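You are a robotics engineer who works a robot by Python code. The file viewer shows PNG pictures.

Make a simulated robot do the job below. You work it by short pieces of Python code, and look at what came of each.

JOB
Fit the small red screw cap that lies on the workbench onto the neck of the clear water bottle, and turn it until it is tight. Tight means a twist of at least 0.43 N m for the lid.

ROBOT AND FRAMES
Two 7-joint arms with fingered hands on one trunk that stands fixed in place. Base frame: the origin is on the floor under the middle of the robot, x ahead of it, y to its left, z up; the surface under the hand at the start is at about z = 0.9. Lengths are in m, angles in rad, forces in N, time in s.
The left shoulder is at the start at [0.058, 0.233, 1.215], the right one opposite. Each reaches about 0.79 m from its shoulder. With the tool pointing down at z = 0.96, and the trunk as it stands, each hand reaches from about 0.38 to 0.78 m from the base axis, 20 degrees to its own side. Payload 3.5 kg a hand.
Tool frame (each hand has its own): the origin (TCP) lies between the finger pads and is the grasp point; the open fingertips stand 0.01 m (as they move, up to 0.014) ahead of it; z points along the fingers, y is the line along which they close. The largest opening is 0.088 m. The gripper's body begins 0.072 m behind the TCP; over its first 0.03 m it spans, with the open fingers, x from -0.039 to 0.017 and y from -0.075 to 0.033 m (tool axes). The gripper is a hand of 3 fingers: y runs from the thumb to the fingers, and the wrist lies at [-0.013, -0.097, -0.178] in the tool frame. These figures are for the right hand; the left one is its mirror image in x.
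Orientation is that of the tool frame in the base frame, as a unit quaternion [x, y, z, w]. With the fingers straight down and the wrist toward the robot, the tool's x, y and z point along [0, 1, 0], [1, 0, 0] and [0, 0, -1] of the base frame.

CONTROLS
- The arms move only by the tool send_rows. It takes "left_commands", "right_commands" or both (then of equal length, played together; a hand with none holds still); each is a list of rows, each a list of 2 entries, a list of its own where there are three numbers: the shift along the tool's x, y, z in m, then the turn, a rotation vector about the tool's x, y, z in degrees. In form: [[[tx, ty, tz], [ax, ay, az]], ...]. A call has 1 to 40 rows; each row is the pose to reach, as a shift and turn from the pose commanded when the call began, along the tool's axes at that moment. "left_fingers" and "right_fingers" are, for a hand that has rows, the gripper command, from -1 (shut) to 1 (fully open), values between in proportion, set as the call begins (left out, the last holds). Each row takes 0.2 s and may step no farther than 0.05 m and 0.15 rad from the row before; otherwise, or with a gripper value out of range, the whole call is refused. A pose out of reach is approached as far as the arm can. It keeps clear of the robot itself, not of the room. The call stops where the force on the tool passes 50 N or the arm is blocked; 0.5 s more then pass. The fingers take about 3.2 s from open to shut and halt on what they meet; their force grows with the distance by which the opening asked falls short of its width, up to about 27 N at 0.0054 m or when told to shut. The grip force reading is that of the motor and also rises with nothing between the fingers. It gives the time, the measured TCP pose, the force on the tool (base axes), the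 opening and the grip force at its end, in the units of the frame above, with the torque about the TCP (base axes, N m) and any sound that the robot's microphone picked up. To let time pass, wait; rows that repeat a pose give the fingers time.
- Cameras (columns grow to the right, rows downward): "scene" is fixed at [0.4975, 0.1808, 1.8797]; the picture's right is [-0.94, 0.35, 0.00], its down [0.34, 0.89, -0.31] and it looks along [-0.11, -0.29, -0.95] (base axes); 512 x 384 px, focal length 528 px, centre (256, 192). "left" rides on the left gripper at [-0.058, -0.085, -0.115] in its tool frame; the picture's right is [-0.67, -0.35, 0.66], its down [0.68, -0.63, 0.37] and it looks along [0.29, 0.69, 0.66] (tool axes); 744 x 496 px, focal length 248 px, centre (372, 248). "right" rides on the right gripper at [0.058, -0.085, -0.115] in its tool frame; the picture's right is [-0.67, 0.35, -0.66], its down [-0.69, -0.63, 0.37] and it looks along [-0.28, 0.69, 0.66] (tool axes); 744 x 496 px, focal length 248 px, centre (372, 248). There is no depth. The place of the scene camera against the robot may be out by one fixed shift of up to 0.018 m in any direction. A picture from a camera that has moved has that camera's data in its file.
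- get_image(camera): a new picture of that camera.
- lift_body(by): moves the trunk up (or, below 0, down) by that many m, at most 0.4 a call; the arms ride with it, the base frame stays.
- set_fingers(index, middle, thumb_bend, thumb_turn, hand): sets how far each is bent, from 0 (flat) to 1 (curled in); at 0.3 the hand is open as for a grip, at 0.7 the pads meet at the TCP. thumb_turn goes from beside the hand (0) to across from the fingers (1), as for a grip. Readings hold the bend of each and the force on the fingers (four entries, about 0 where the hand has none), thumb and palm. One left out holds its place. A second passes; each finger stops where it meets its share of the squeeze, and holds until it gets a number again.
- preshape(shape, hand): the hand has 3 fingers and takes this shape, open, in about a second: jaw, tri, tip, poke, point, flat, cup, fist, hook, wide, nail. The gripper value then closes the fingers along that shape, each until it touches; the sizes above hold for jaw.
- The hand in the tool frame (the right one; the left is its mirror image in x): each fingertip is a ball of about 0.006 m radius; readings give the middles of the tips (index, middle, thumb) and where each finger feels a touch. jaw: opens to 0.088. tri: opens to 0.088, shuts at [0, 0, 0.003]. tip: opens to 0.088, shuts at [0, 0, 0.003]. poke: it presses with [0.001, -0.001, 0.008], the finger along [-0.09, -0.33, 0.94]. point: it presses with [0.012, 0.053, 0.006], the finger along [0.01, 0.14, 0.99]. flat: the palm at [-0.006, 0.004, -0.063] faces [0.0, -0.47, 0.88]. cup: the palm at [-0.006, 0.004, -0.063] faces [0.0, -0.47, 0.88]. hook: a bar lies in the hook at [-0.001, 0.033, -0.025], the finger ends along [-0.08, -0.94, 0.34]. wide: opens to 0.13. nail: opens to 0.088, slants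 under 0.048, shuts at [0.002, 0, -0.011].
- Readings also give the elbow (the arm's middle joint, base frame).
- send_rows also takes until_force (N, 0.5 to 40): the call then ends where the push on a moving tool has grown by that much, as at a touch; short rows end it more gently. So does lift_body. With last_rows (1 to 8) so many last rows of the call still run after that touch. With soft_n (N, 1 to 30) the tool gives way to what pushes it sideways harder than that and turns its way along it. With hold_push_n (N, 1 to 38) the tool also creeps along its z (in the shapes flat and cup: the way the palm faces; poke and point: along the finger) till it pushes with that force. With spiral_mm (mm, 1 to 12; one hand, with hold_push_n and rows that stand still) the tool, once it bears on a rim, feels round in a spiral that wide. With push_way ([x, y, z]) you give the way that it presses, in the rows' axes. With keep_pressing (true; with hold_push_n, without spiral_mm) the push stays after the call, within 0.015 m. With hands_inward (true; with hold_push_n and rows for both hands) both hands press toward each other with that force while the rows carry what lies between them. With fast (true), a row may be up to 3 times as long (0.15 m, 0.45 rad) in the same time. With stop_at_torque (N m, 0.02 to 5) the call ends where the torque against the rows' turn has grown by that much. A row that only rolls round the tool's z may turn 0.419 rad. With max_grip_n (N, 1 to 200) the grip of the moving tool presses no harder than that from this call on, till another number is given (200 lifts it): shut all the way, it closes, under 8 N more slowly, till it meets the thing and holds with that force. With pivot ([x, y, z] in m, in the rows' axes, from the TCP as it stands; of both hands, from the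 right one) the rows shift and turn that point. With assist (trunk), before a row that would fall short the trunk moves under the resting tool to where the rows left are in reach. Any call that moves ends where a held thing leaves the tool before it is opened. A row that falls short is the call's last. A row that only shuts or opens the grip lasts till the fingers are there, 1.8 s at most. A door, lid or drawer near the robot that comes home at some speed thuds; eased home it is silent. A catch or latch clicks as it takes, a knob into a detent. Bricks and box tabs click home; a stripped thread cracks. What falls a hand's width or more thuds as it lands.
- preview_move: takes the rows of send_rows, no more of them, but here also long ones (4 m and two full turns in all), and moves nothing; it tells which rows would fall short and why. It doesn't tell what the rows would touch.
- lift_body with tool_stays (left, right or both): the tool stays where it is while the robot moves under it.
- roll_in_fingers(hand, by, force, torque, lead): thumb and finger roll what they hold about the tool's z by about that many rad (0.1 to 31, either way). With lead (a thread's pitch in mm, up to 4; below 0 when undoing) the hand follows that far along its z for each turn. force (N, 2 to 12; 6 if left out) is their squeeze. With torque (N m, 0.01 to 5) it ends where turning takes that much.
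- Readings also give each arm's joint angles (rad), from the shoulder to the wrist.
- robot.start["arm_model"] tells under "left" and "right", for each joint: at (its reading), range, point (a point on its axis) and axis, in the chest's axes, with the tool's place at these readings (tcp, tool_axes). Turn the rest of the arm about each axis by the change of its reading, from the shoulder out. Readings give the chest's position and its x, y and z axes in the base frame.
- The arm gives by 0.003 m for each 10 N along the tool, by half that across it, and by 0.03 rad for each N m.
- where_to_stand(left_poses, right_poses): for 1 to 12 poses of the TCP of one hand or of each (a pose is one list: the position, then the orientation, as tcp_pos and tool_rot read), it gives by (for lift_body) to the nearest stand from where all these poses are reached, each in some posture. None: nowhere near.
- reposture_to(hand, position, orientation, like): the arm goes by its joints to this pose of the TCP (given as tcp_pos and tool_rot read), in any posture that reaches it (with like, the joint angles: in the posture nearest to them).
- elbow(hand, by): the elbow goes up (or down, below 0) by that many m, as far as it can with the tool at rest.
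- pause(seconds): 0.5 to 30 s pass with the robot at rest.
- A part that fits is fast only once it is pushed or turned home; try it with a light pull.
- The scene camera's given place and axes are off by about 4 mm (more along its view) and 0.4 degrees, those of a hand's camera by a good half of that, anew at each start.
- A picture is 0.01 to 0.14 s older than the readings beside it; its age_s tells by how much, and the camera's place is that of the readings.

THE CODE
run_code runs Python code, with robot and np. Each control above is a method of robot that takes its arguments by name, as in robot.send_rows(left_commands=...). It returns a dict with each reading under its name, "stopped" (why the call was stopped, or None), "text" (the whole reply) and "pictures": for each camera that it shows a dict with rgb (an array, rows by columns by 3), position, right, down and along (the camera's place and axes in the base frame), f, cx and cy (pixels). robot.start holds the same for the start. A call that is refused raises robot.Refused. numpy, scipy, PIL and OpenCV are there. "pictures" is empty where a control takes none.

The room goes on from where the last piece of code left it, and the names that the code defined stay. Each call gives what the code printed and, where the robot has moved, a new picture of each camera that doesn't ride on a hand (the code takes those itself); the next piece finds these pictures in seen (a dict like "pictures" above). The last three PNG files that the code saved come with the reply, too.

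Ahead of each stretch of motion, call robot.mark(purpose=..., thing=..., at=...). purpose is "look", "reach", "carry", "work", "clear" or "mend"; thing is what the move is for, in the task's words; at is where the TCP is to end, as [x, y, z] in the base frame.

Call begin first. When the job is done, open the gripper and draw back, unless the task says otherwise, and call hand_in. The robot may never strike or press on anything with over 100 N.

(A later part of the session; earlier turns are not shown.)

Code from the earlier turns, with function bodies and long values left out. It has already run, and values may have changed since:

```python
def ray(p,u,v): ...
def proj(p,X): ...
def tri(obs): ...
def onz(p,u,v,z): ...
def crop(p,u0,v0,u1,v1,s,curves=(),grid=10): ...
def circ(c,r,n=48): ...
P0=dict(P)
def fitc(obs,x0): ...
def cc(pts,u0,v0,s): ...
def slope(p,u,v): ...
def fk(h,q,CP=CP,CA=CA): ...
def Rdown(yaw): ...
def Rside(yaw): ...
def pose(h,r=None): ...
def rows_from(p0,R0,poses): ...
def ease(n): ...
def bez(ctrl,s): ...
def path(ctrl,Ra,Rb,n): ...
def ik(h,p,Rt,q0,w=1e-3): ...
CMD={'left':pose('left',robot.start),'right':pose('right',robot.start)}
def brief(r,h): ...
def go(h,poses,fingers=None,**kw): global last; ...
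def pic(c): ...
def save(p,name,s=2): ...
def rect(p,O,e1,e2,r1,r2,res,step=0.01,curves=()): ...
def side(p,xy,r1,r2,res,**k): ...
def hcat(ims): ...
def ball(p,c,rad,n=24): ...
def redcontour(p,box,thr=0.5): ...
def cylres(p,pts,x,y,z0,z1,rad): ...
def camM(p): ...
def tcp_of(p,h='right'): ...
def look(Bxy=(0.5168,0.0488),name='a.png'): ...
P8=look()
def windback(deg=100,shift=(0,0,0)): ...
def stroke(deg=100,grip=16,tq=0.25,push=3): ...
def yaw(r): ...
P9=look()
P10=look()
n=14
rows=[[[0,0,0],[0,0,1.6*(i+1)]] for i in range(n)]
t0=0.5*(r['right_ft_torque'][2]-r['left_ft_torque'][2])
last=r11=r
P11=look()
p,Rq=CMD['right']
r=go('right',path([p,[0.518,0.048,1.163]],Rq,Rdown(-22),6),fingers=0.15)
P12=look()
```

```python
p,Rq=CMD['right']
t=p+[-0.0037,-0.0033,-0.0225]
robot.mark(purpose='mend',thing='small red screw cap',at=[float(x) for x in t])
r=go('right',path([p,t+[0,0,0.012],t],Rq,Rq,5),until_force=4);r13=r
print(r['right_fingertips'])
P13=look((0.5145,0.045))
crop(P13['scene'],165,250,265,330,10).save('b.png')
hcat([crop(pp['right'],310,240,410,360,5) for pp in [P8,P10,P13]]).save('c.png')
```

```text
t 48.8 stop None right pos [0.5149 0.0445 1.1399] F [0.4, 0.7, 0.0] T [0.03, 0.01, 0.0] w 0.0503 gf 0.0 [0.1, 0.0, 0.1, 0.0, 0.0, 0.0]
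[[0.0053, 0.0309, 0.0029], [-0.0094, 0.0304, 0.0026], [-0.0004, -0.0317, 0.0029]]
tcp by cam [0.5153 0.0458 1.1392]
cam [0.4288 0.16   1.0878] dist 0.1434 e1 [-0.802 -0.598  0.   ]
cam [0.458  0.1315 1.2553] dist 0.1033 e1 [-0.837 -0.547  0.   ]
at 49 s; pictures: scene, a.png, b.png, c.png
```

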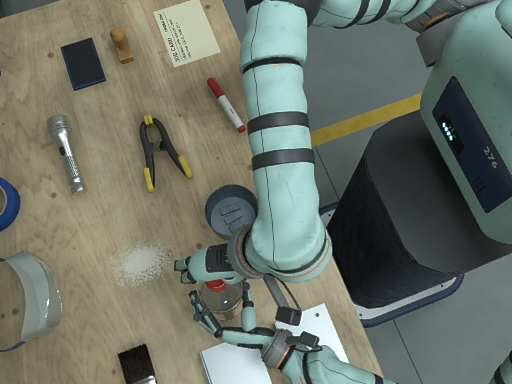

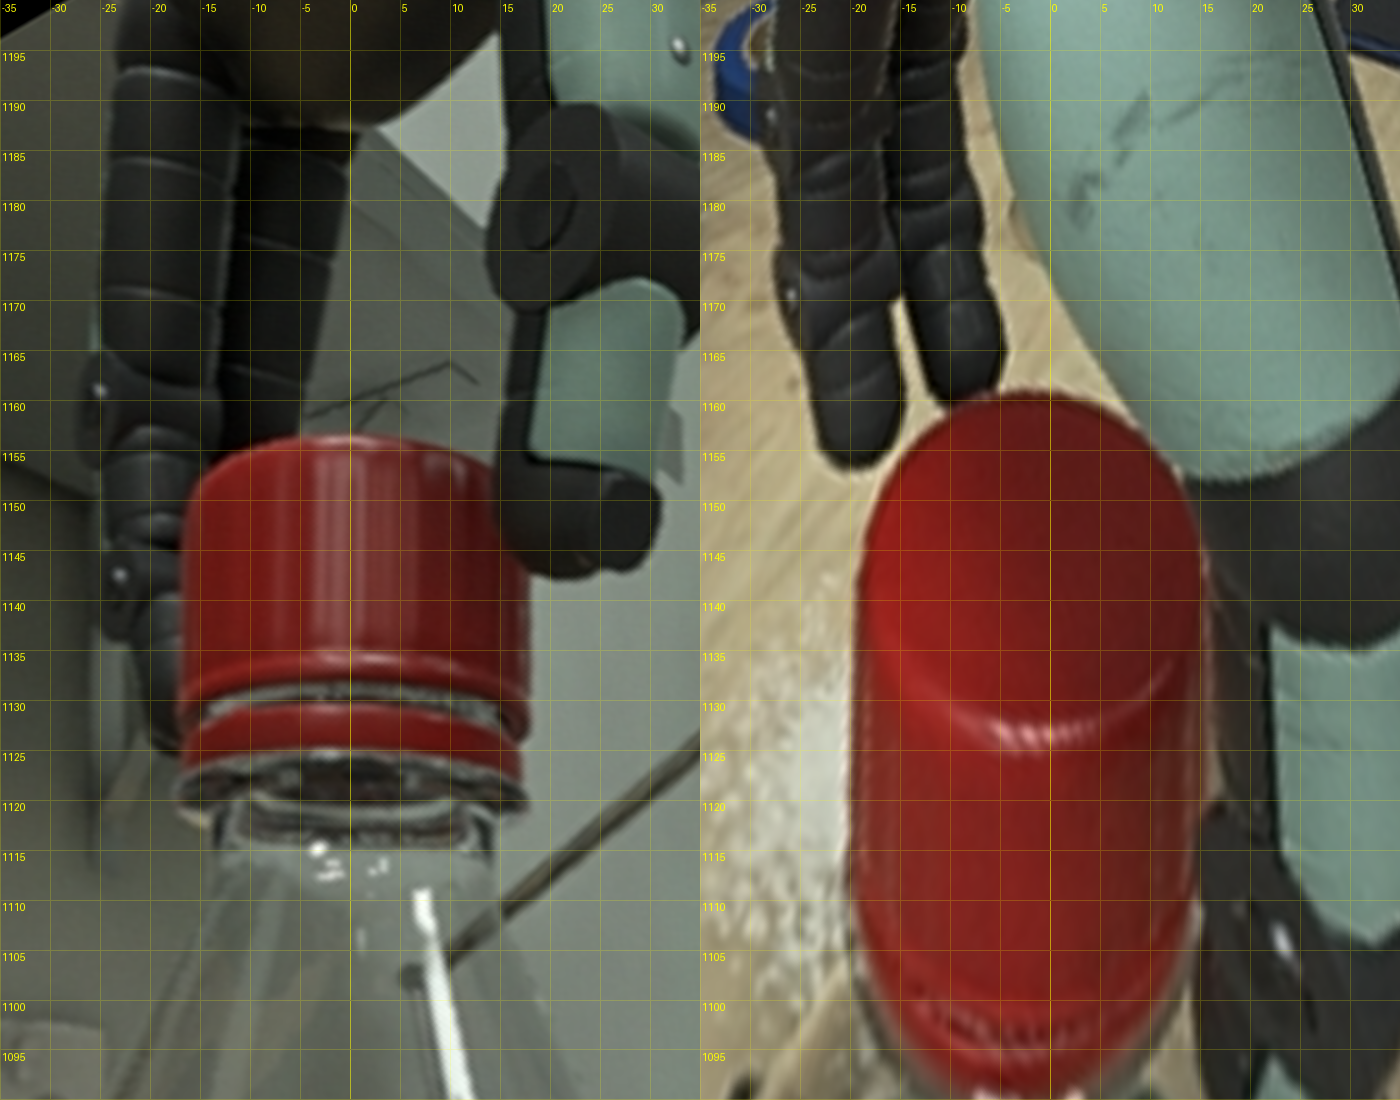

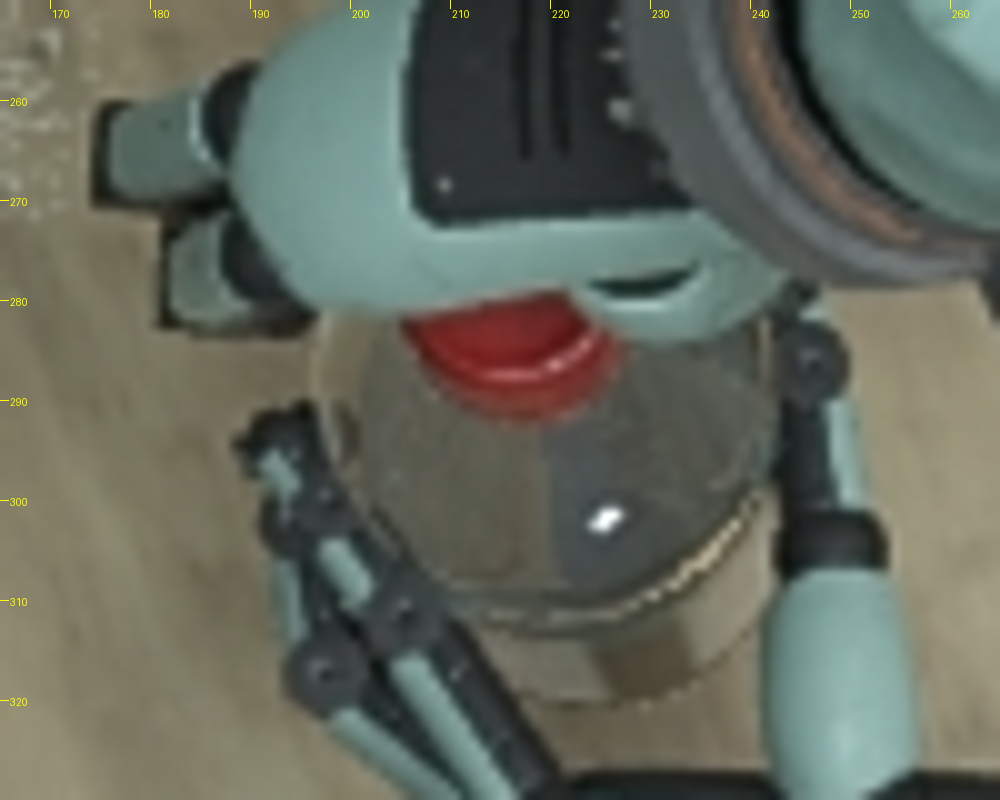

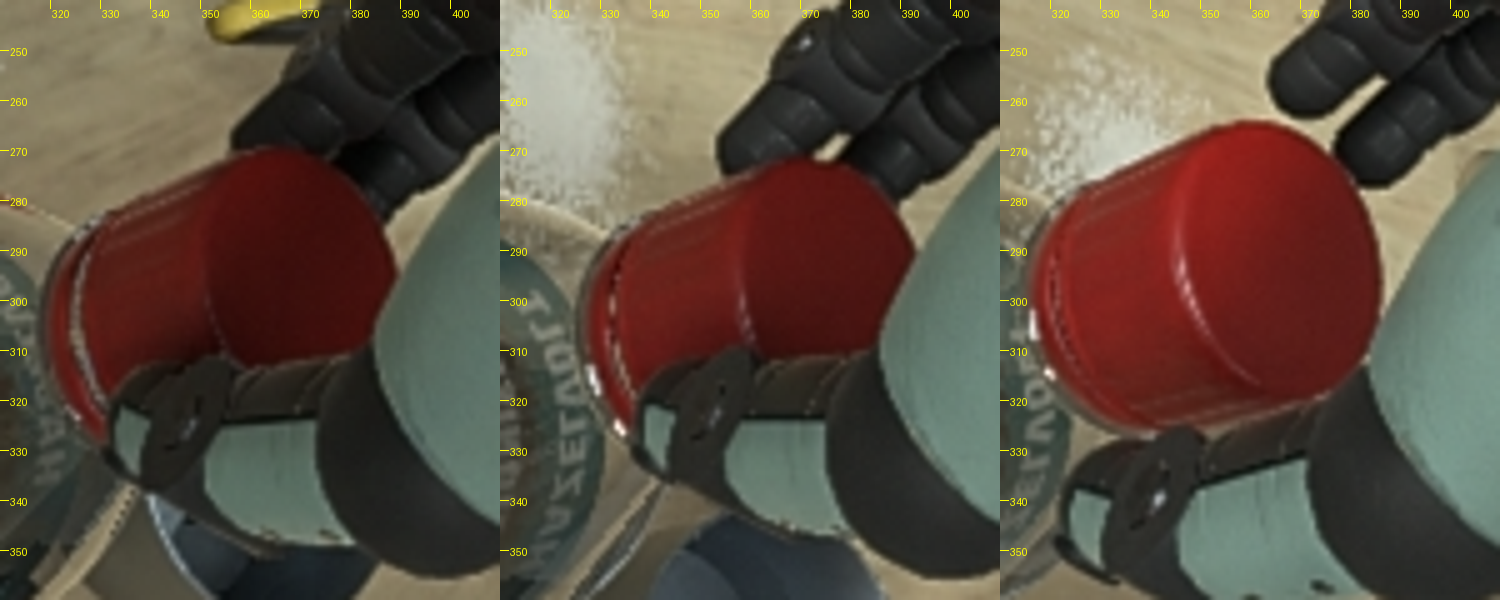

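```python
def centre(r):
    T=np.array(r['right_fingertips'])[:,:2]
    c=np.linalg.solve(2*(T[1:]-T[0]),(T[1:]**2).sum(1)-(T[0]**2).sum());return np.round(c,4),round(np.linalg.norm(T[0]-c),4)
p,Rq=CMD['right']
robot.mark(purpose='work',thing='small red screw cap',at=[0.5145,0.044,1.14])
r=go('right',[(p+Rq.apply([-0.0007,0,0]),Rq)]*7,fingers=-1,max_grip_n=26);r14=r
print(r['text']);print(centre(r))
P14=look((0.5145,0.045))
hcat([crop(pp['right'],310,240,410,360,5) for pp in [P8,P13,P14]]).save('c.png')
```

```text
t 51.6 stop None right pos [0.5148 0.0442 1.1404] F [0.5, -0.8, 0.0] T [0.02, -0.03, -0.02] w 0.0214 gf 26.1 [16.1, 8.2, 0.0, 0.0, 23.4, 0.1]
clock: 51.6
left_tcp_pos: [0.5149, 0.0455, 1.032]
left_tool_rot: [0.502, 0.495, -0.5, 0.502]
left_force: [-0.3, 0.7, -1.1]
left_mean force: [-0.7, -0.03, -1.13]
left_ft_torque: [-0.03, 0.13, -0.03]
left_gripper_width: 0.0787
left_finger_force: 25.7
left_shape: wide
left_bend: [0.33, 0.4, 0.33, 0.99]
left_finger forces: [18.1, 7.2, 0.0, 0.1, 25.9, 0.1]
left_fingertips: [[-0.0045, 0.0457, 0.0031], [0.0101, 0.0379, 0.005], [0.001, -0.0393, 0.0034]]
left_touch: [[-0.006, 0.0334, -0.0179], [0.0112, 0.0354, 0.0039], [-0.0002, -0.0358, -0.0039]]
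left_joint angles: [0.517, 0.66, -0.543, 1.806, 1.669, -0.311, 0.869]
left_elbow: [0.1923, 0.3957, 0.9821]
right_tcp_pos: [0.5148, 0.0442, 1.1404]
right_tool_rot: [0.829, 0.56, -0.001, 0.0]
right_force: [0.5, -0.8, 0.0]
right_mean force: [0.42, 0.06, 0.05]
right_ft_torque: [0.02, -0.03, -0.02]
right_gripper_width: 0.0214
right_finger_force: 26.1
right_shape: jaw
right_bend: [0.59, 0.61, 0.56, 1.0]
right_finger forces: [16.1, 8.2, 0.0, 0.0, 23.4, 0.1]
right_fingertips: [[0.0055, 0.0172, 0.0026], [-0.009, 0.017, 0.0023], [0.0008, -0.0216, 0.0034]]
right_touch: [[0.0048, 0.0155, 0.0033], [-0.0067, 0.0128, 0.0024], [-0.0002, -0.0186, 0.0025]]
right_joint angles: [2.155, 0.463, -1.62, 1.45, -2.217, 1.798, -1.906]
right_elbow: [0.3196, -0.2006, 1.3636]
right joints allow a turn about the tool's z of: [0.698, -1.222]
trunk travel left (down, up): [-0.272, 0.183]
chest position: [0.0006, 0.0019, 1.1969]
chest axes: [[0.9957, -0.0001, -0.0927], [0.0, 1.0, -0.0012], [0.0927, 0.0012, 0.9957]]
(array([-0.0015, -0.0016]), np.float64(0.0201))
tcp by cam [0.5152 0.0455 1.1396]
cam [0.4288 0.1602 1.0879] dist 0.1436 e1 [-0.802 -0.597  0.   ]
cam [0.4578 0.1312 1.2557] dist 0.1032 e1 [-0.835 -0.55   0.   ]
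at 52 s; pictures: scene, a.png, c.png
```

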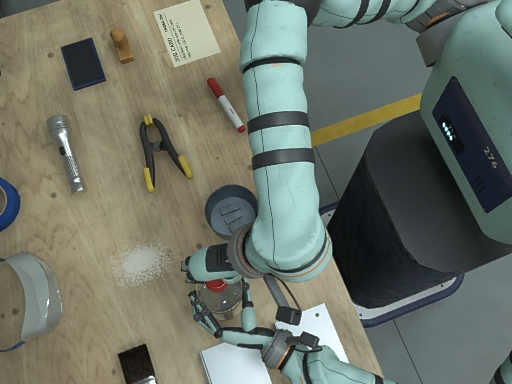

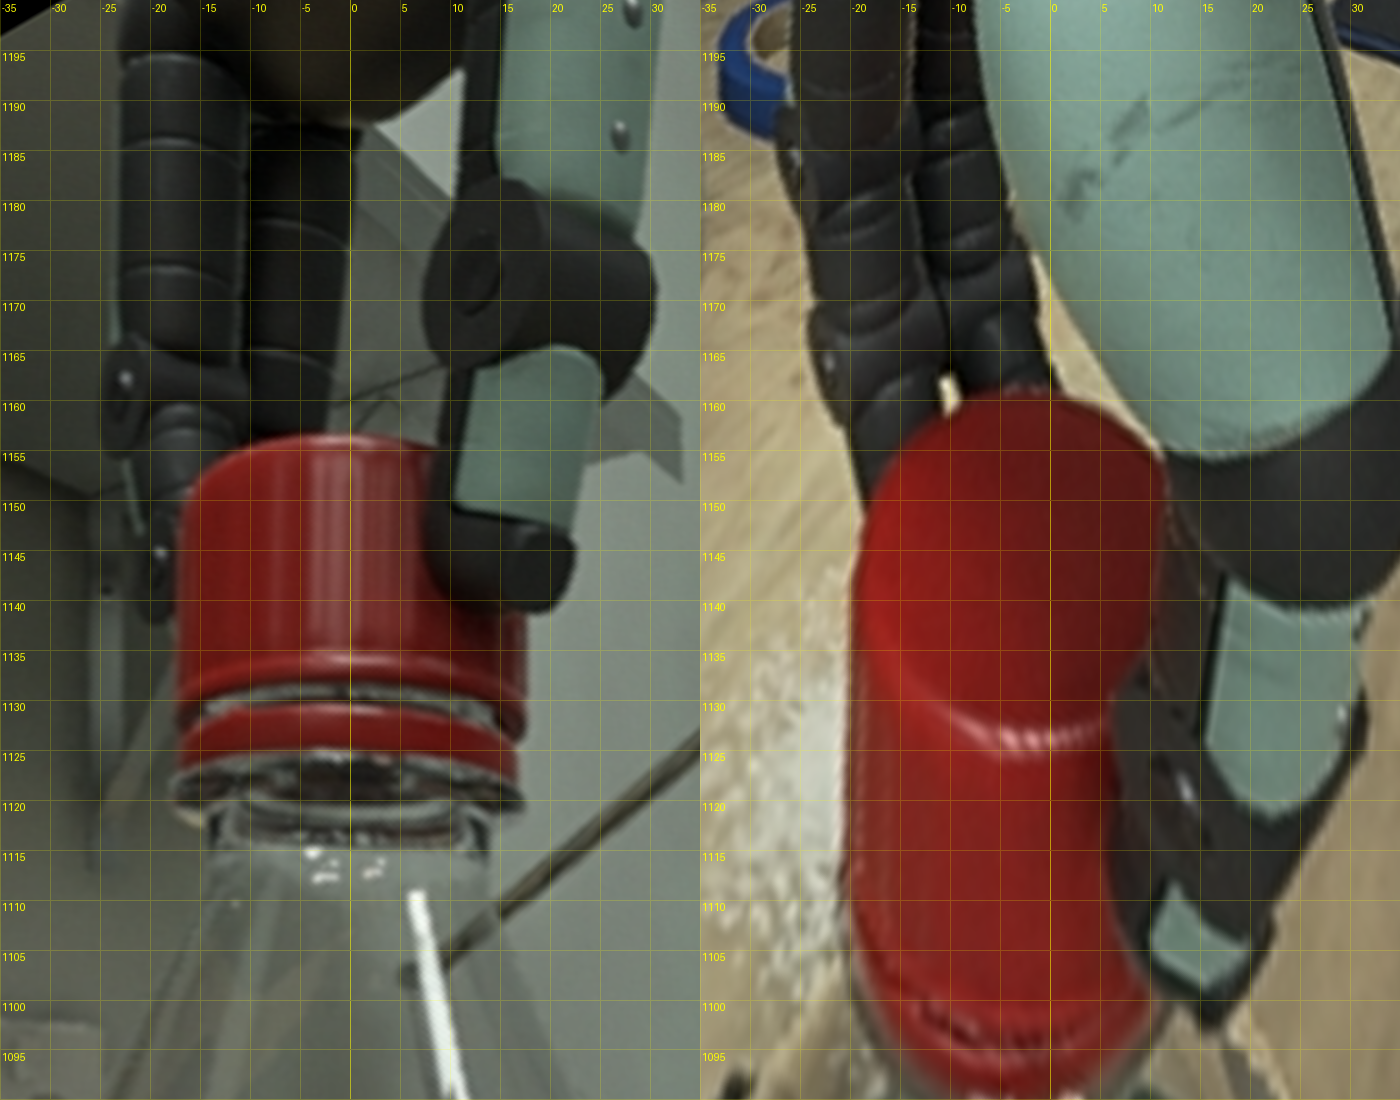

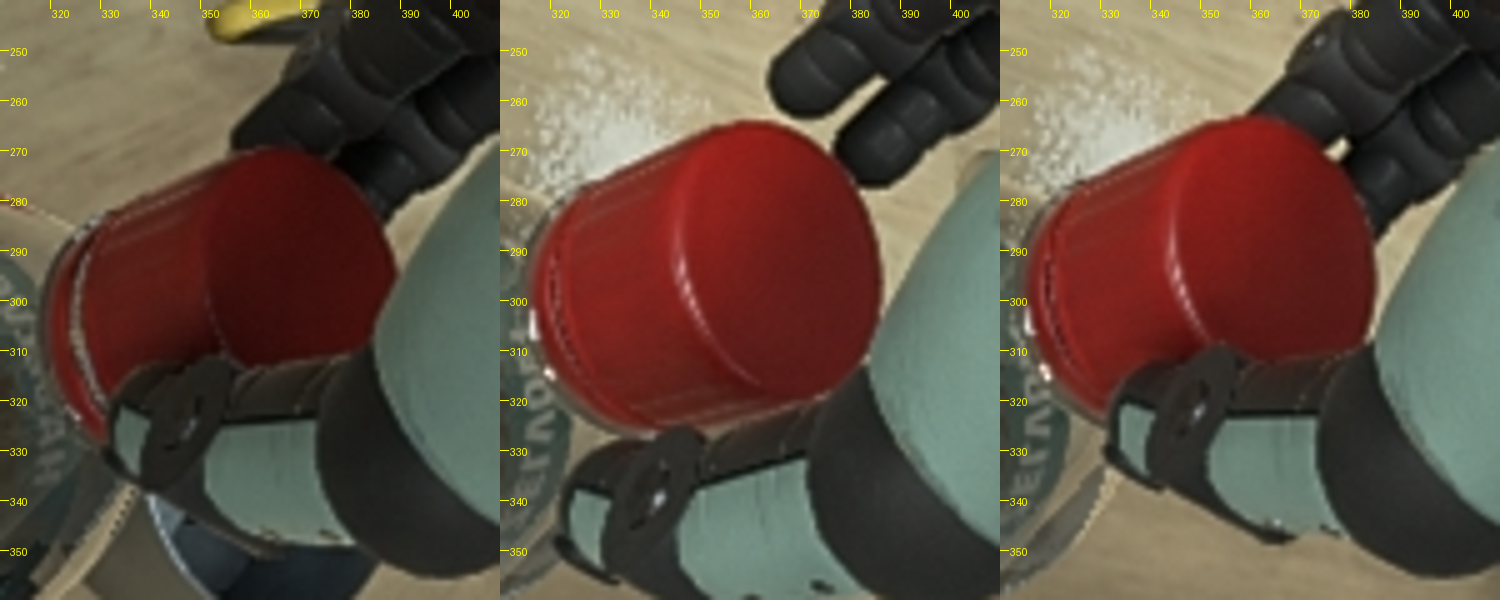

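```python
robot.mark(purpose='work',thing='small red screw cap',at=[0.515,0.044,1.14])
def tighten(deg,n,tq,shift=(0,0,0)):
    rows=[[[float(x*(i+1)/n) for x in shift],[0,0,deg*(i+1)/n]] for i in range(n)]
    r=robot.send_rows(right_commands=rows,pivot=[-0.0005,-0.0015,0],stop_at_torque=tq)
    print(r['text']);print(centre(r),yaw(r));return r
r15=last=tighten(12,8,0.52)
P15=look((0.5145,0.045))
hcat([crop(pp['right'],310,240,410,360,6) for pp in [P14,P15]]).save('c.png')
```

```text
clock: 53.5
left_tcp_pos: [0.5148, 0.0439, 1.0316]
left_tool_rot: [0.503, 0.494, -0.501, 0.501]
left_force: [-0.1, -1.5, -1.3]
left_ft_torque: [-0.02, 0.08, -0.17]
left_gripper_width: 0.0788
left_finger_force: 25.8
left_shape: wide
left_bend: [0.33, 0.4, 0.33, 0.99]
left_finger forces: [17.6, 7.5, 0.1, 0.1, 26.4, 0.0]
left_fingertips: [[-0.0045, 0.0457, 0.0031], [0.0101, 0.0379, 0.005], [0.001, -0.0393, 0.0034]]
left_touch: [[-0.0065, 0.0329, -0.0185], [0.0098, 0.0353, 0.0039], [-0.0005, -0.0348, -0.005]]
left_joint angles: [0.518, 0.656, -0.541, 1.805, 1.681, -0.318, 0.857]
left_elbow: [0.1889, 0.3979, 0.9824]
right_tcp_pos: [0.5142, 0.0444, 1.1398]
right_tool_rot: [0.881, 0.473, 0.001, 0.001]
right_force: [0.1, 1.2, 1.6]
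right_ft_torque: [-0.01, -0.06, 0.22]
right_gripper_width: 0.0205
right_finger_force: 25.5
right_shape: jaw
right_bend: [0.6, 0.6, 0.6, 1.0]
right_finger forces: [16.3, 9.2, 0.1, 0.1, 25.5, 0.1]
right_fingertips: [[0.0046, 0.0168, 0.0034], [-0.0086, 0.0168, 0.0044], [-0.004, -0.0212, 0.002]]
right_touch: [[0.0046, 0.0141, 0.0037], [-0.0084, 0.0133, 0.0046], [-0.0031, -0.018, 0.0021]]
right_joint angles: [2.189, 0.393, -1.663, 1.354, -2.194, 1.911, -1.826]
right_elbow: [0.3182, -0.1788, 1.3651]
right joints allow a turn about the tool's z of: [0.524, -1.396]
trunk travel left (down, up): [-0.272, 0.183]
chest position: [0.0006, 0.0017, 1.1969]
chest axes: [[0.9957, -0.0001, -0.0927], [0.0, 1.0, -0.001], [0.0927, 0.001, 0.9957]]
(array([-0.002 , -0.0017]), np.float64(0.0196)) [  0.          -0.16440281 -33.53817372]
tcp by cam [0.5153 0.0433 1.138 ]
cam [0.4292 0.1596 1.0891] dist 0.1429 e1 [-0.802 -0.597  0.   ]
cam [0.4759 0.1387 1.2541] dist 0.1013 e1 [-0.925 -0.381  0.   ]
at 54 s; pictures: scene, a.png, c.png
```

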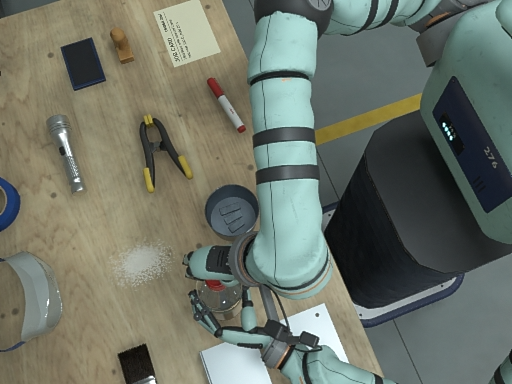

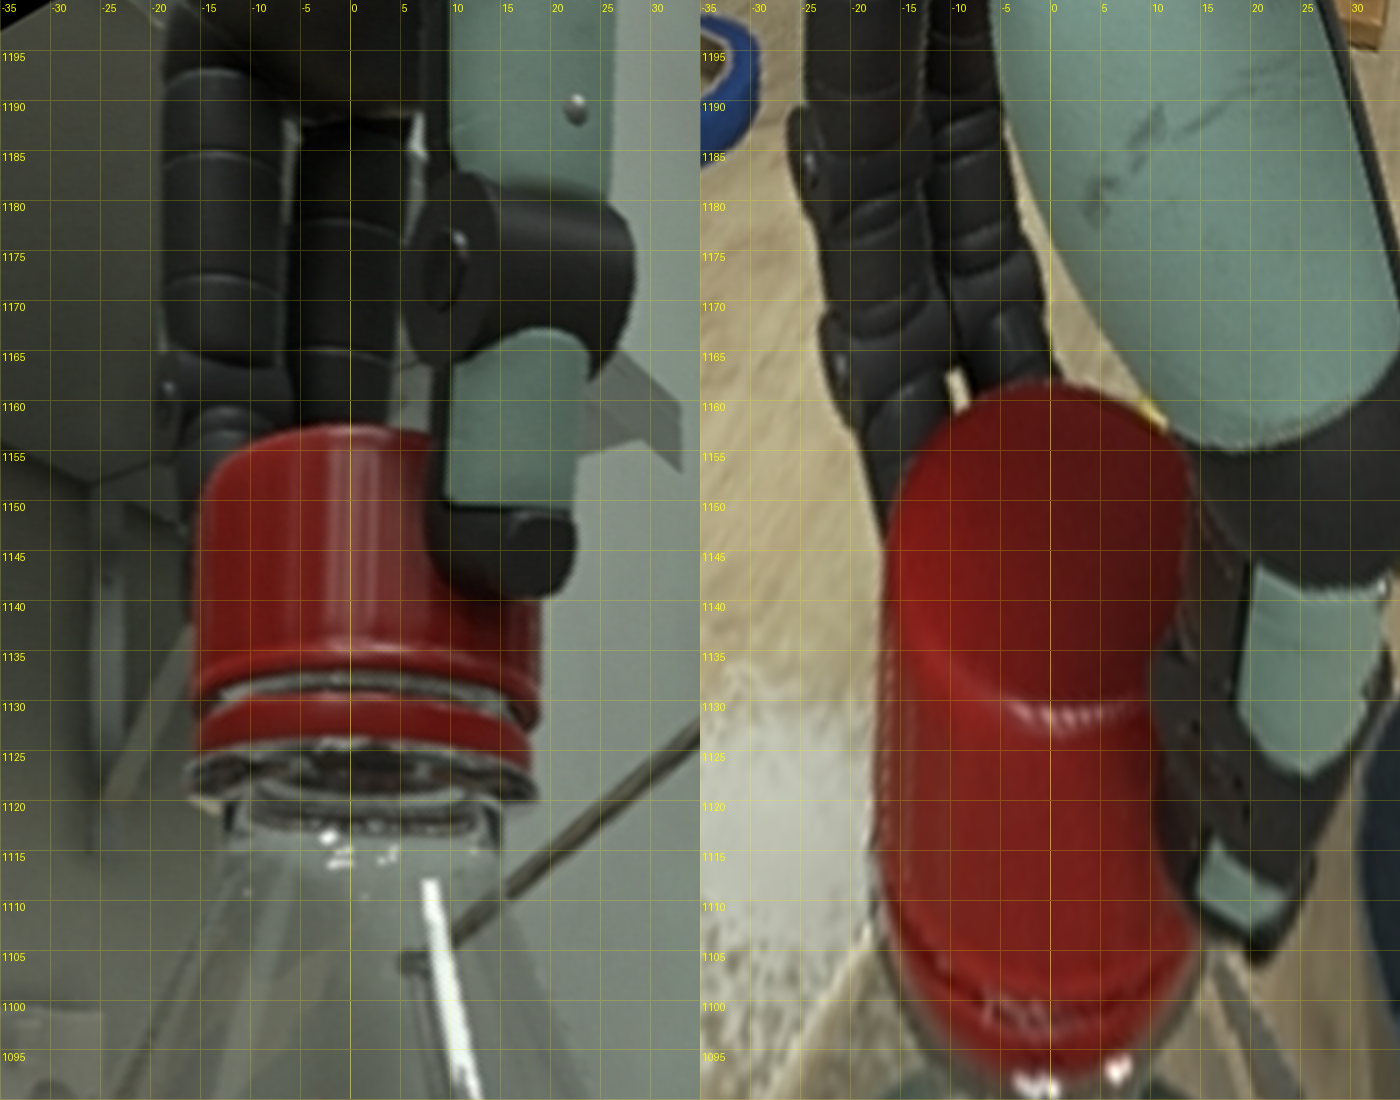

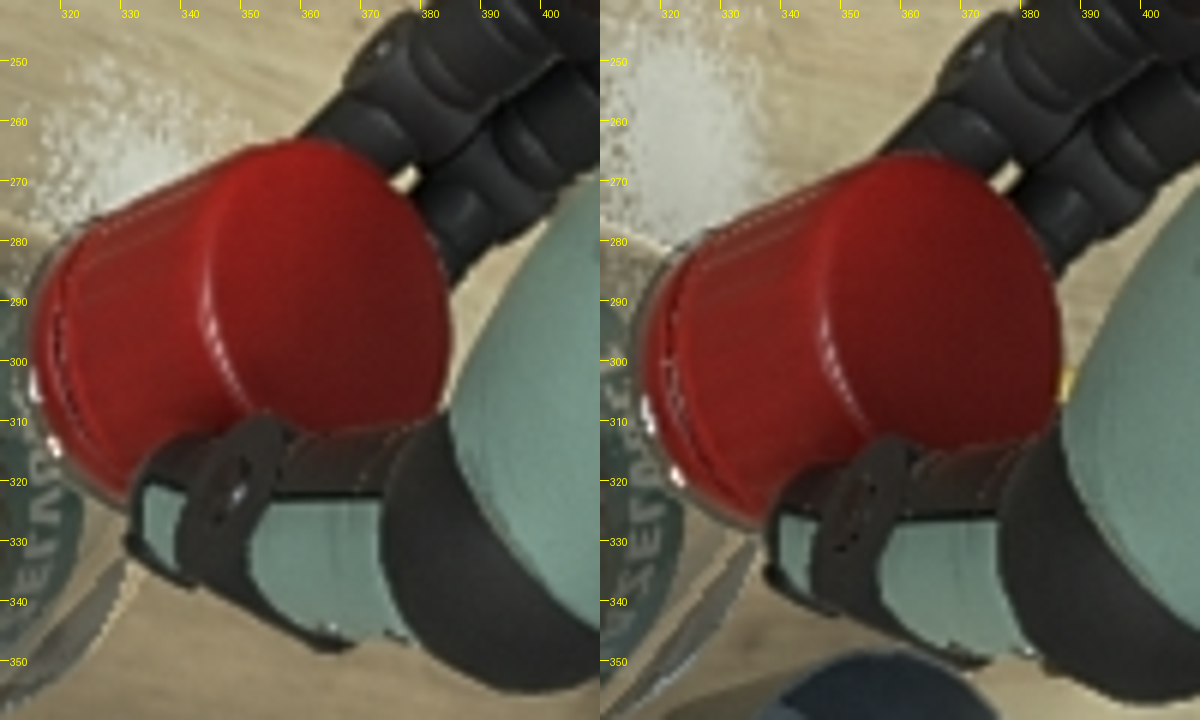

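```python
r16=last=tighten(12,8,0.32)
P16=look((0.5145,0.045))
hcat([crop(pp['right'],310,240,410,360,6) for pp in [P15,P16]]).save('c.png')
```

```text
clock: 56.6
left_tcp_pos: [0.5128, 0.0414, 1.0325]
left_tool_rot: [-0.508, -0.488, 0.509, -0.494]
left_force: [1.0, 1.1, -4.0]
left_ft_torque: [-0.05, 0.15, -0.54]
left_gripper_width: 0.0781
left_finger_force: 26.4
left_shape: wide
left_bend: [0.33, 0.4, 0.33, 0.99]
left_finger forces: [18.6, 7.6, 0.1, 0.0, 25.9, 0.0]
left_fingertips: [[-0.003, 0.0456, 0.0031], [0.0101, 0.0379, 0.005], [0.001, -0.0393, 0.0034]]
left_touch: [[-0.0049, 0.0332, -0.0188], [0.0093, 0.0352, 0.0042], [0.0001, -0.0358, -0.0064]]
left_joint angles: [0.518, 0.648, -0.529, 1.798, 1.754, -0.356, 0.808]
left_elbow: [0.1935, 0.3971, 0.9781]
right_tcp_pos: [0.5137, 0.0434, 1.1407]
right_tool_rot: [0.917, 0.4, -0.002, 0.0]
right_force: [-0.4, -1.1, 0.7]
right_ft_torque: [0.03, 0.0, 0.53]
right_gripper_width: 0.0212
right_finger_force: 25.6
right_shape: jaw
right_bend: [0.59, 0.62, 0.6, 1.0]
right_finger forces: [20.1, 5.3, 0.1, 0.1, 27.4, 0.0]
right_fingertips: [[0.004, 0.0181, 0.003], [-0.0102, 0.0146, 0.0029], [-0.001, -0.0207, 0.0018]]
right_touch: [[0.0042, 0.0153, 0.0024], [-0.0078, 0.0123, 0.0028], [0.0003, -0.0178, 0.0021]]
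right_joint angles: [2.211, 0.332, -1.703, 1.257, -2.162, 2.005, -1.787]
right_elbow: [0.3135, -0.1622, 1.3624]
right joints allow a turn about the tool's z of: [0.349, -1.571]
trunk travel left (down, up): [-0.272, 0.183]
chest position: [0.0011, 0.0018, 1.1969]
chest axes: [[0.9957, -0.0001, -0.0932], [0.0, 1.0, -0.0011], [0.0932, 0.0011, 0.9957]]
stopped in row 8 (right hand): the torque grew by the amount asked; the commanded pose is now the measured one
(array([ 0.0012, -0.0013]), np.float64(0.0196)) [ -0.16582514   0.16582514 -42.86579937]
tcp by cam [0.5149 0.0436 1.1396]
cam [0.4303 0.1608 1.0891] dist 0.1432 e1 [-0.809 -0.588  0.   ]
cam [0.4923 0.1445 1.2555] dist 0.1019 e1 [-0.976 -0.218  0.   ]
at 57 s; pictures: scene, a.png, c.png
```

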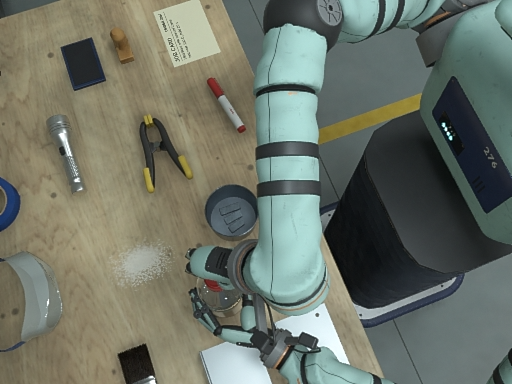

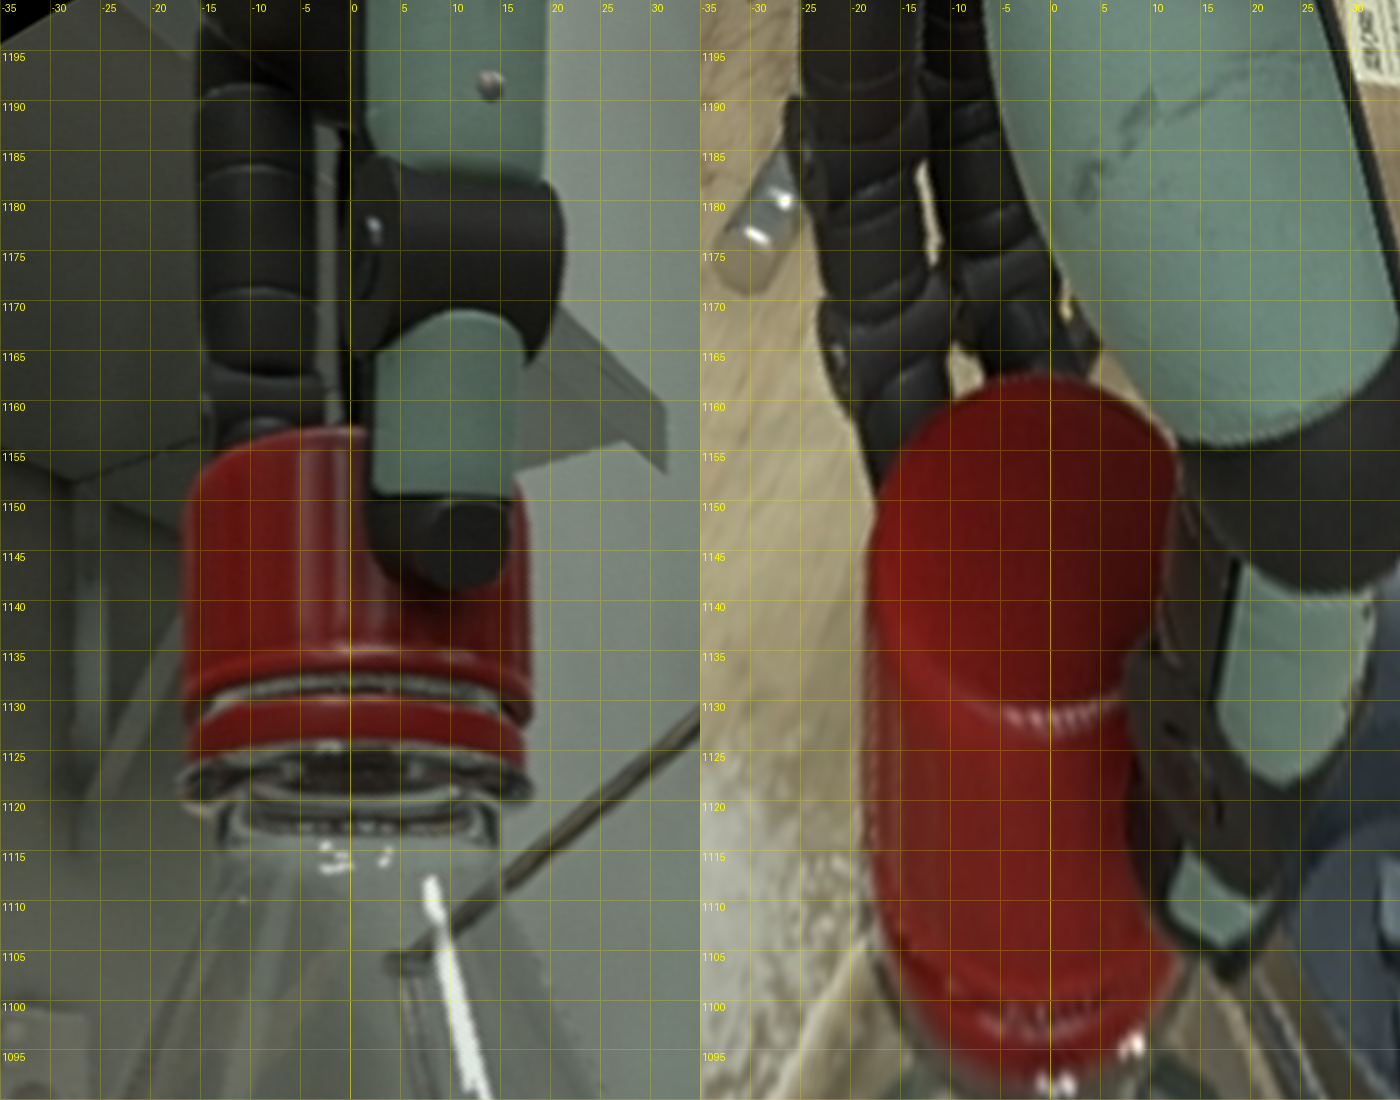

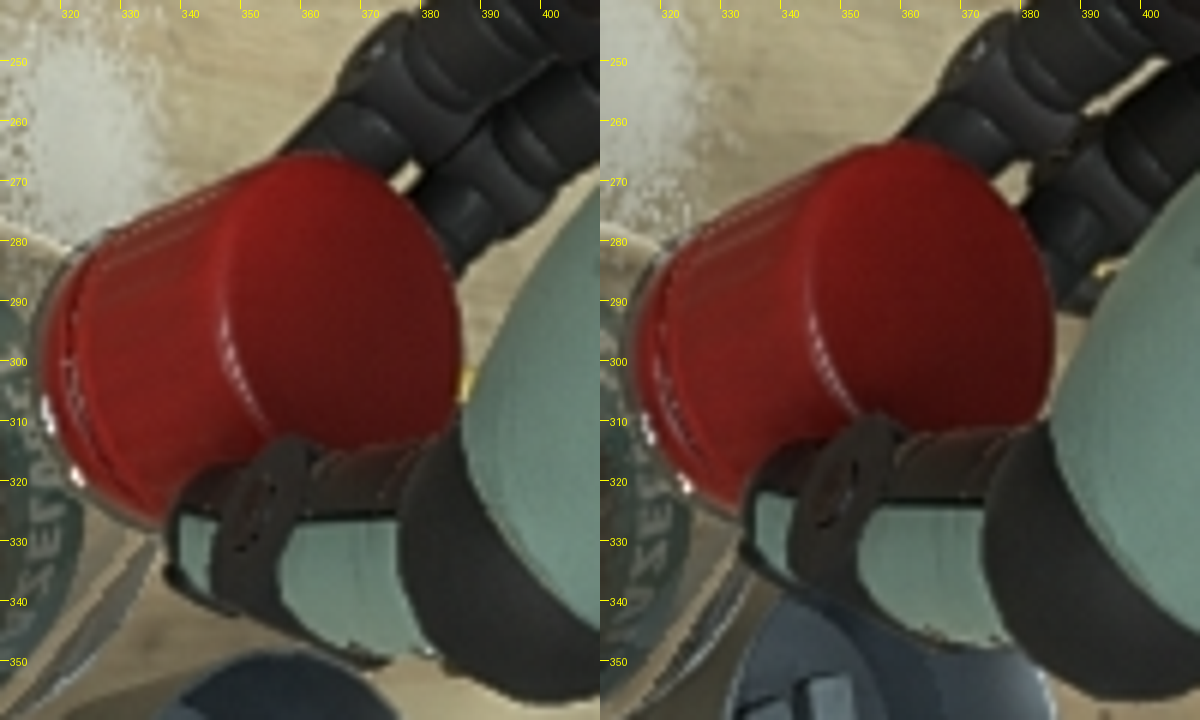

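```python
CMD['right']=pose('right',r16)
p,Rq=CMD['right']
end=np.array([0.47,-0.13,1.24])
robot.mark(purpose='clear',thing='small red screw cap',at=[float(x) for x in end])
r=go('right',[(p,Rq)],fingers=0.2)
if r['right_gripper_width']>0.04:
    r=go('right',path([p,p+[0,0,0.07],p+[-0.01,-0.05,0.10],end],Rq,Rdown(-5),10),fingers=1)
print(r['text']);r17=r
P17={c:pic(c) for c in ['left','right']}
hcat([side(P17['left'],(0.5145,0.045),(-0.06,0.06),(0.85,1.18),0.0003),side(P17['left'],(0.5145,0.045),(-0.035,0.035),(1.09,1.20),0.0001,step=0.005)]).save('a.png')
```

```text
t 58.0 stop None right pos [0.5137 0.0434 1.1407] F [-0.1, 1.0, -0.6] T [-0.02, 0.0, 0.03] w 0.0524 gf 0.0 [0.0, 0.0, 0.0, 0.0, 0.0, 0.1]
t 60.6 stop None right pos [ 0.4664 -0.1298  1.2401] F [0.5, -1.3, 0.4] T [-0.01, 0.02, -0.02] w 0.082 gf 0.1 [0.0, 0.0, 0.0, 0.0, 0.0, 0.0]
clock: 60.6
left_tcp_pos: [0.5127, 0.0425, 1.033]
left_tool_rot: [-0.504, -0.492, 0.505, -0.499]
left_force: [-0.1, 0.3, -2.6]
left_ft_torque: [0.0, 0.11, 0.01]
left_gripper_width: 0.078
left_finger_force: 25.2
left_shape: wide
left_bend: [0.33, 0.4, 0.34, 0.99]
left_finger forces: [17.7, 8.0, 0.1, 0.0, 26.1, 0.1]
left_fingertips: [[-0.0038, 0.0449, 0.0041], [0.0101, 0.0379, 0.005], [0.0009, -0.0376, 0.0036]]
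left_touch: [[-0.0052, 0.0323, -0.0175], [0.0102, 0.0348, 0.0043], [0.001, -0.0352, -0.0055]]
left_joint angles: [0.518, 0.653, -0.536, 1.801, 1.716, -0.332, 0.834]
left_elbow: [0.1904, 0.3967, 0.9808]
right_tcp_pos: [0.4664, -0.1298, 1.2401]
right_tool_rot: [0.743, 0.669, 0.001, -0.001]
right_force: [0.5, -1.3, 0.4]
right_ft_torque: [-0.01, 0.02, -0.02]
right_gripper_width: 0.082
right_finger_force: 0.1
right_shape: jaw
right_bend: [0.31, 0.3, 0.33, 0.98]
right_finger forces: [0.0, 0.0, 0.0, 0.0, 0.0, 0.0]
right_fingertips: [[0.005, 0.0478, 0.0027], [-0.0097, 0.0513, 0.0025], [0.0003, -0.0501, 0.0015]]
right_joint angles: [2.25, 1.164, -1.548, 1.939, -2.063, 1.702, -2.304]
right_elbow: [0.24, -0.392, 1.4005]
right joints allow a turn about the tool's z of: [2.269, -0.698]
trunk travel left (down, up): [-0.272, 0.183]
chest position: [-0.0003, 0.0006, 1.1959]
chest axes: [[0.9957, -0.0001, -0.0927], [0.0, 1.0, -0.0005], [0.0927, 0.0005, 0.9957]]
cam [0.4296 0.1605 1.0886] dist 0.1433 e1 [-0.806 -0.592  0.   ]
cam [0.4296 0.1605 1.0886] dist 0.1433 e1 [-0.806 -0.592  0.   ]
at 61 s; pictures: scene, a.png
```

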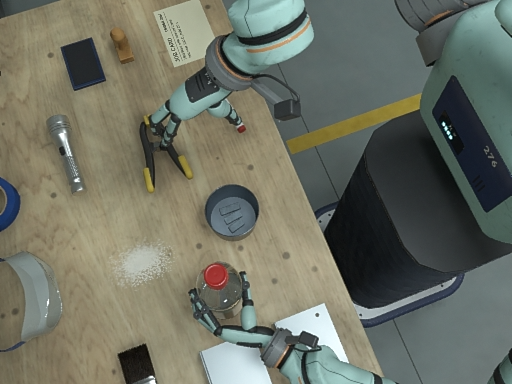

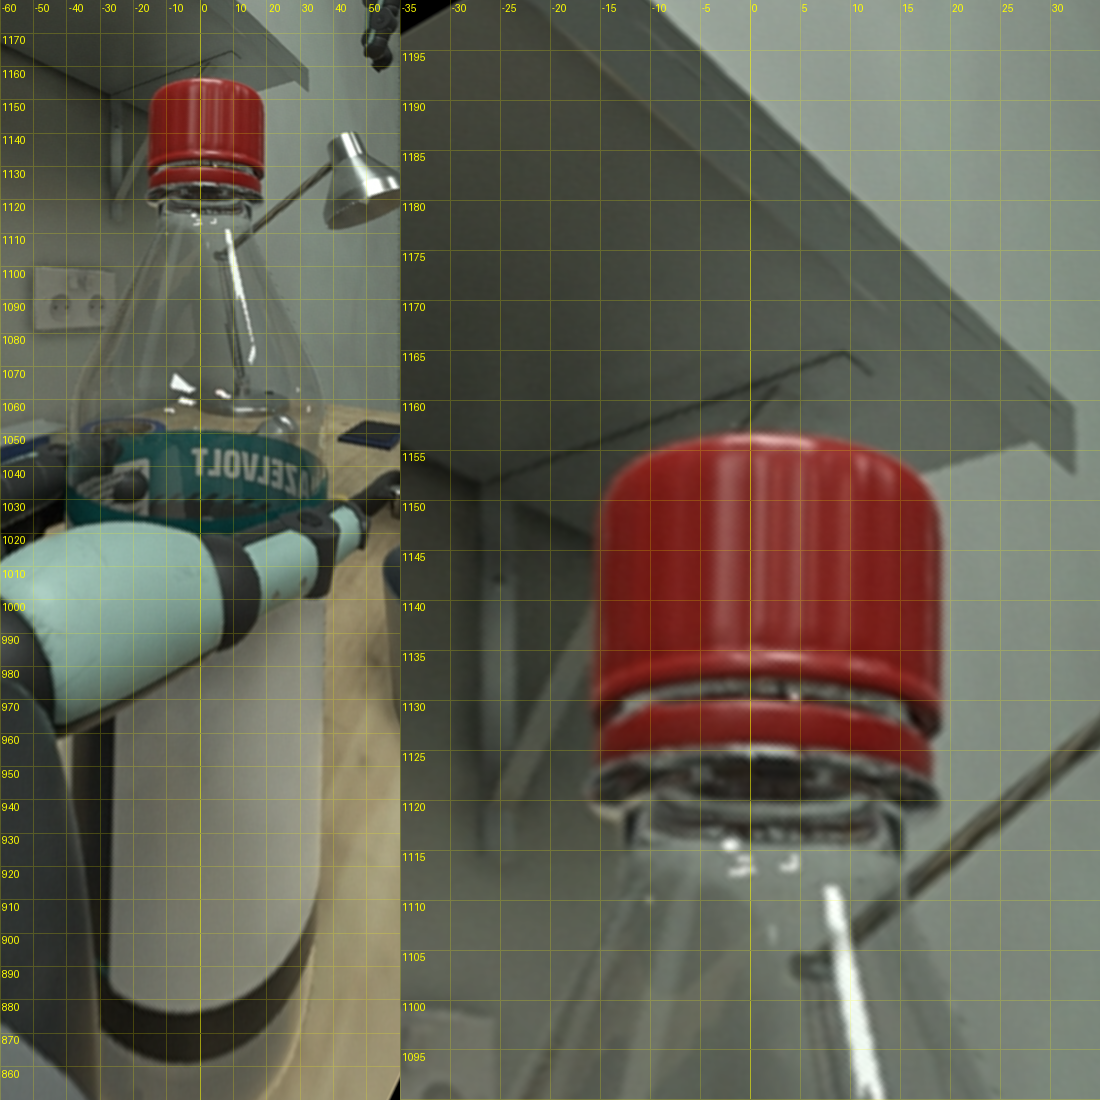

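```python
CMD['left']=pose('left',r17)
p,Rq=CMD['left']
end=np.array([0.50,0.185,1.085])
robot.mark(purpose='clear',thing='clear water bottle',at=[float(x) for x in end])
r=go('left',[(p,Rq)],fingers=0.75)
if r['left_gripper_width']>0.10:
    r=go('left',path([p,p+[0.003,0.085,0.005],end],Rq,Rq,8),fingers=1)
print(r['text'])
P18={c:pic(c) for c in ['scene','left','right']}
save(P18['left'],'left.png');save(P18['right'],'right.png')
hcat([crop(P0['scene'],0,0,330,384,2,grid=0),crop(P18['scene'],0,0,330,384,2,grid=0)]).save('a.png')
```

```text
t 62.3 stop None left pos [0.5125 0.0422 1.0335] F [-0.6, 0.5, 0.2] T [0.02, -0.03, 0.03] w 0.1159 gf 0.0 [0.1, 0.1, 0.0, 0.0, 0.0, 0.1]
t 64.4 stop None left pos [0.5014 0.1845 1.0865] F [0.4, 0.0, 0.1] T [-0.01, 0.01, -0.02] w 0.1296 gf 0.1 [0.0, 0.0, 0.0, 0.0, 0.0, 0.0]
clock: 64.4
left_tcp_pos: [0.5014, 0.1845, 1.0865]
left_tool_rot: [0.505, 0.491, -0.504, 0.5]
left_force: [0.4, 0.0, 0.1]
left_ft_torque: [-0.01, 0.01, -0.02]
left_gripper_width: 0.1296
left_finger_force: 0.1
left_shape: wide
left_bend: [0.13, 0.15, 0.0, 1.0]
left_finger forces: [0.0, 0.0, 0.0, 0.0, 0.0, 0.0]
left_fingertips: [[-0.0044, 0.0697, -0.0126], [0.0086, 0.0708, -0.0112], [-0.0006, -0.0712, -0.0128]]
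left_joint angles: [0.344, 0.86, -0.157, 1.85, 2.227, -0.672, 0.696]
left_elbow: [0.1413, 0.4561, 1.0064]
right_tcp_pos: [0.4663, -0.1296, 1.2398]
right_tool_rot: [0.744, 0.668, 0.001, -0.001]
right_force: [0.9, 0.7, -0.5]
right_ft_torque: [0.02, 0.0, 0.01]
right_gripper_width: 0.082
right_finger_force: 0.2
right_shape: jaw
right_bend: [0.31, 0.3, 0.33, 0.98]
right_finger forces: [0.0, 0.0, 0.0, 0.0, 0.0, 0.0]
right_fingertips: [[0.005, 0.0478, 0.0027], [-0.0097, 0.0513, 0.0025], [0.0003, -0.0501, 0.0015]]
right_joint angles: [2.248, 1.164, -1.548, 1.937, -2.063, 1.7, -2.304]
right_elbow: [0.24, -0.392, 1.4005]
left joints allow a turn about the tool's z of: [1.396, -1.92]
trunk travel left (down, up): [-0.272, 0.183]
chest position: [-0.0008, 0.0007, 1.1963]
chest axes: [[0.9957, -0.0001, -0.0922], [0.0, 1.0, -0.0007], [0.0922, 0.0007, 0.9957]]
at 64 s; pictures: scene, left.png, right.png, a.png
```

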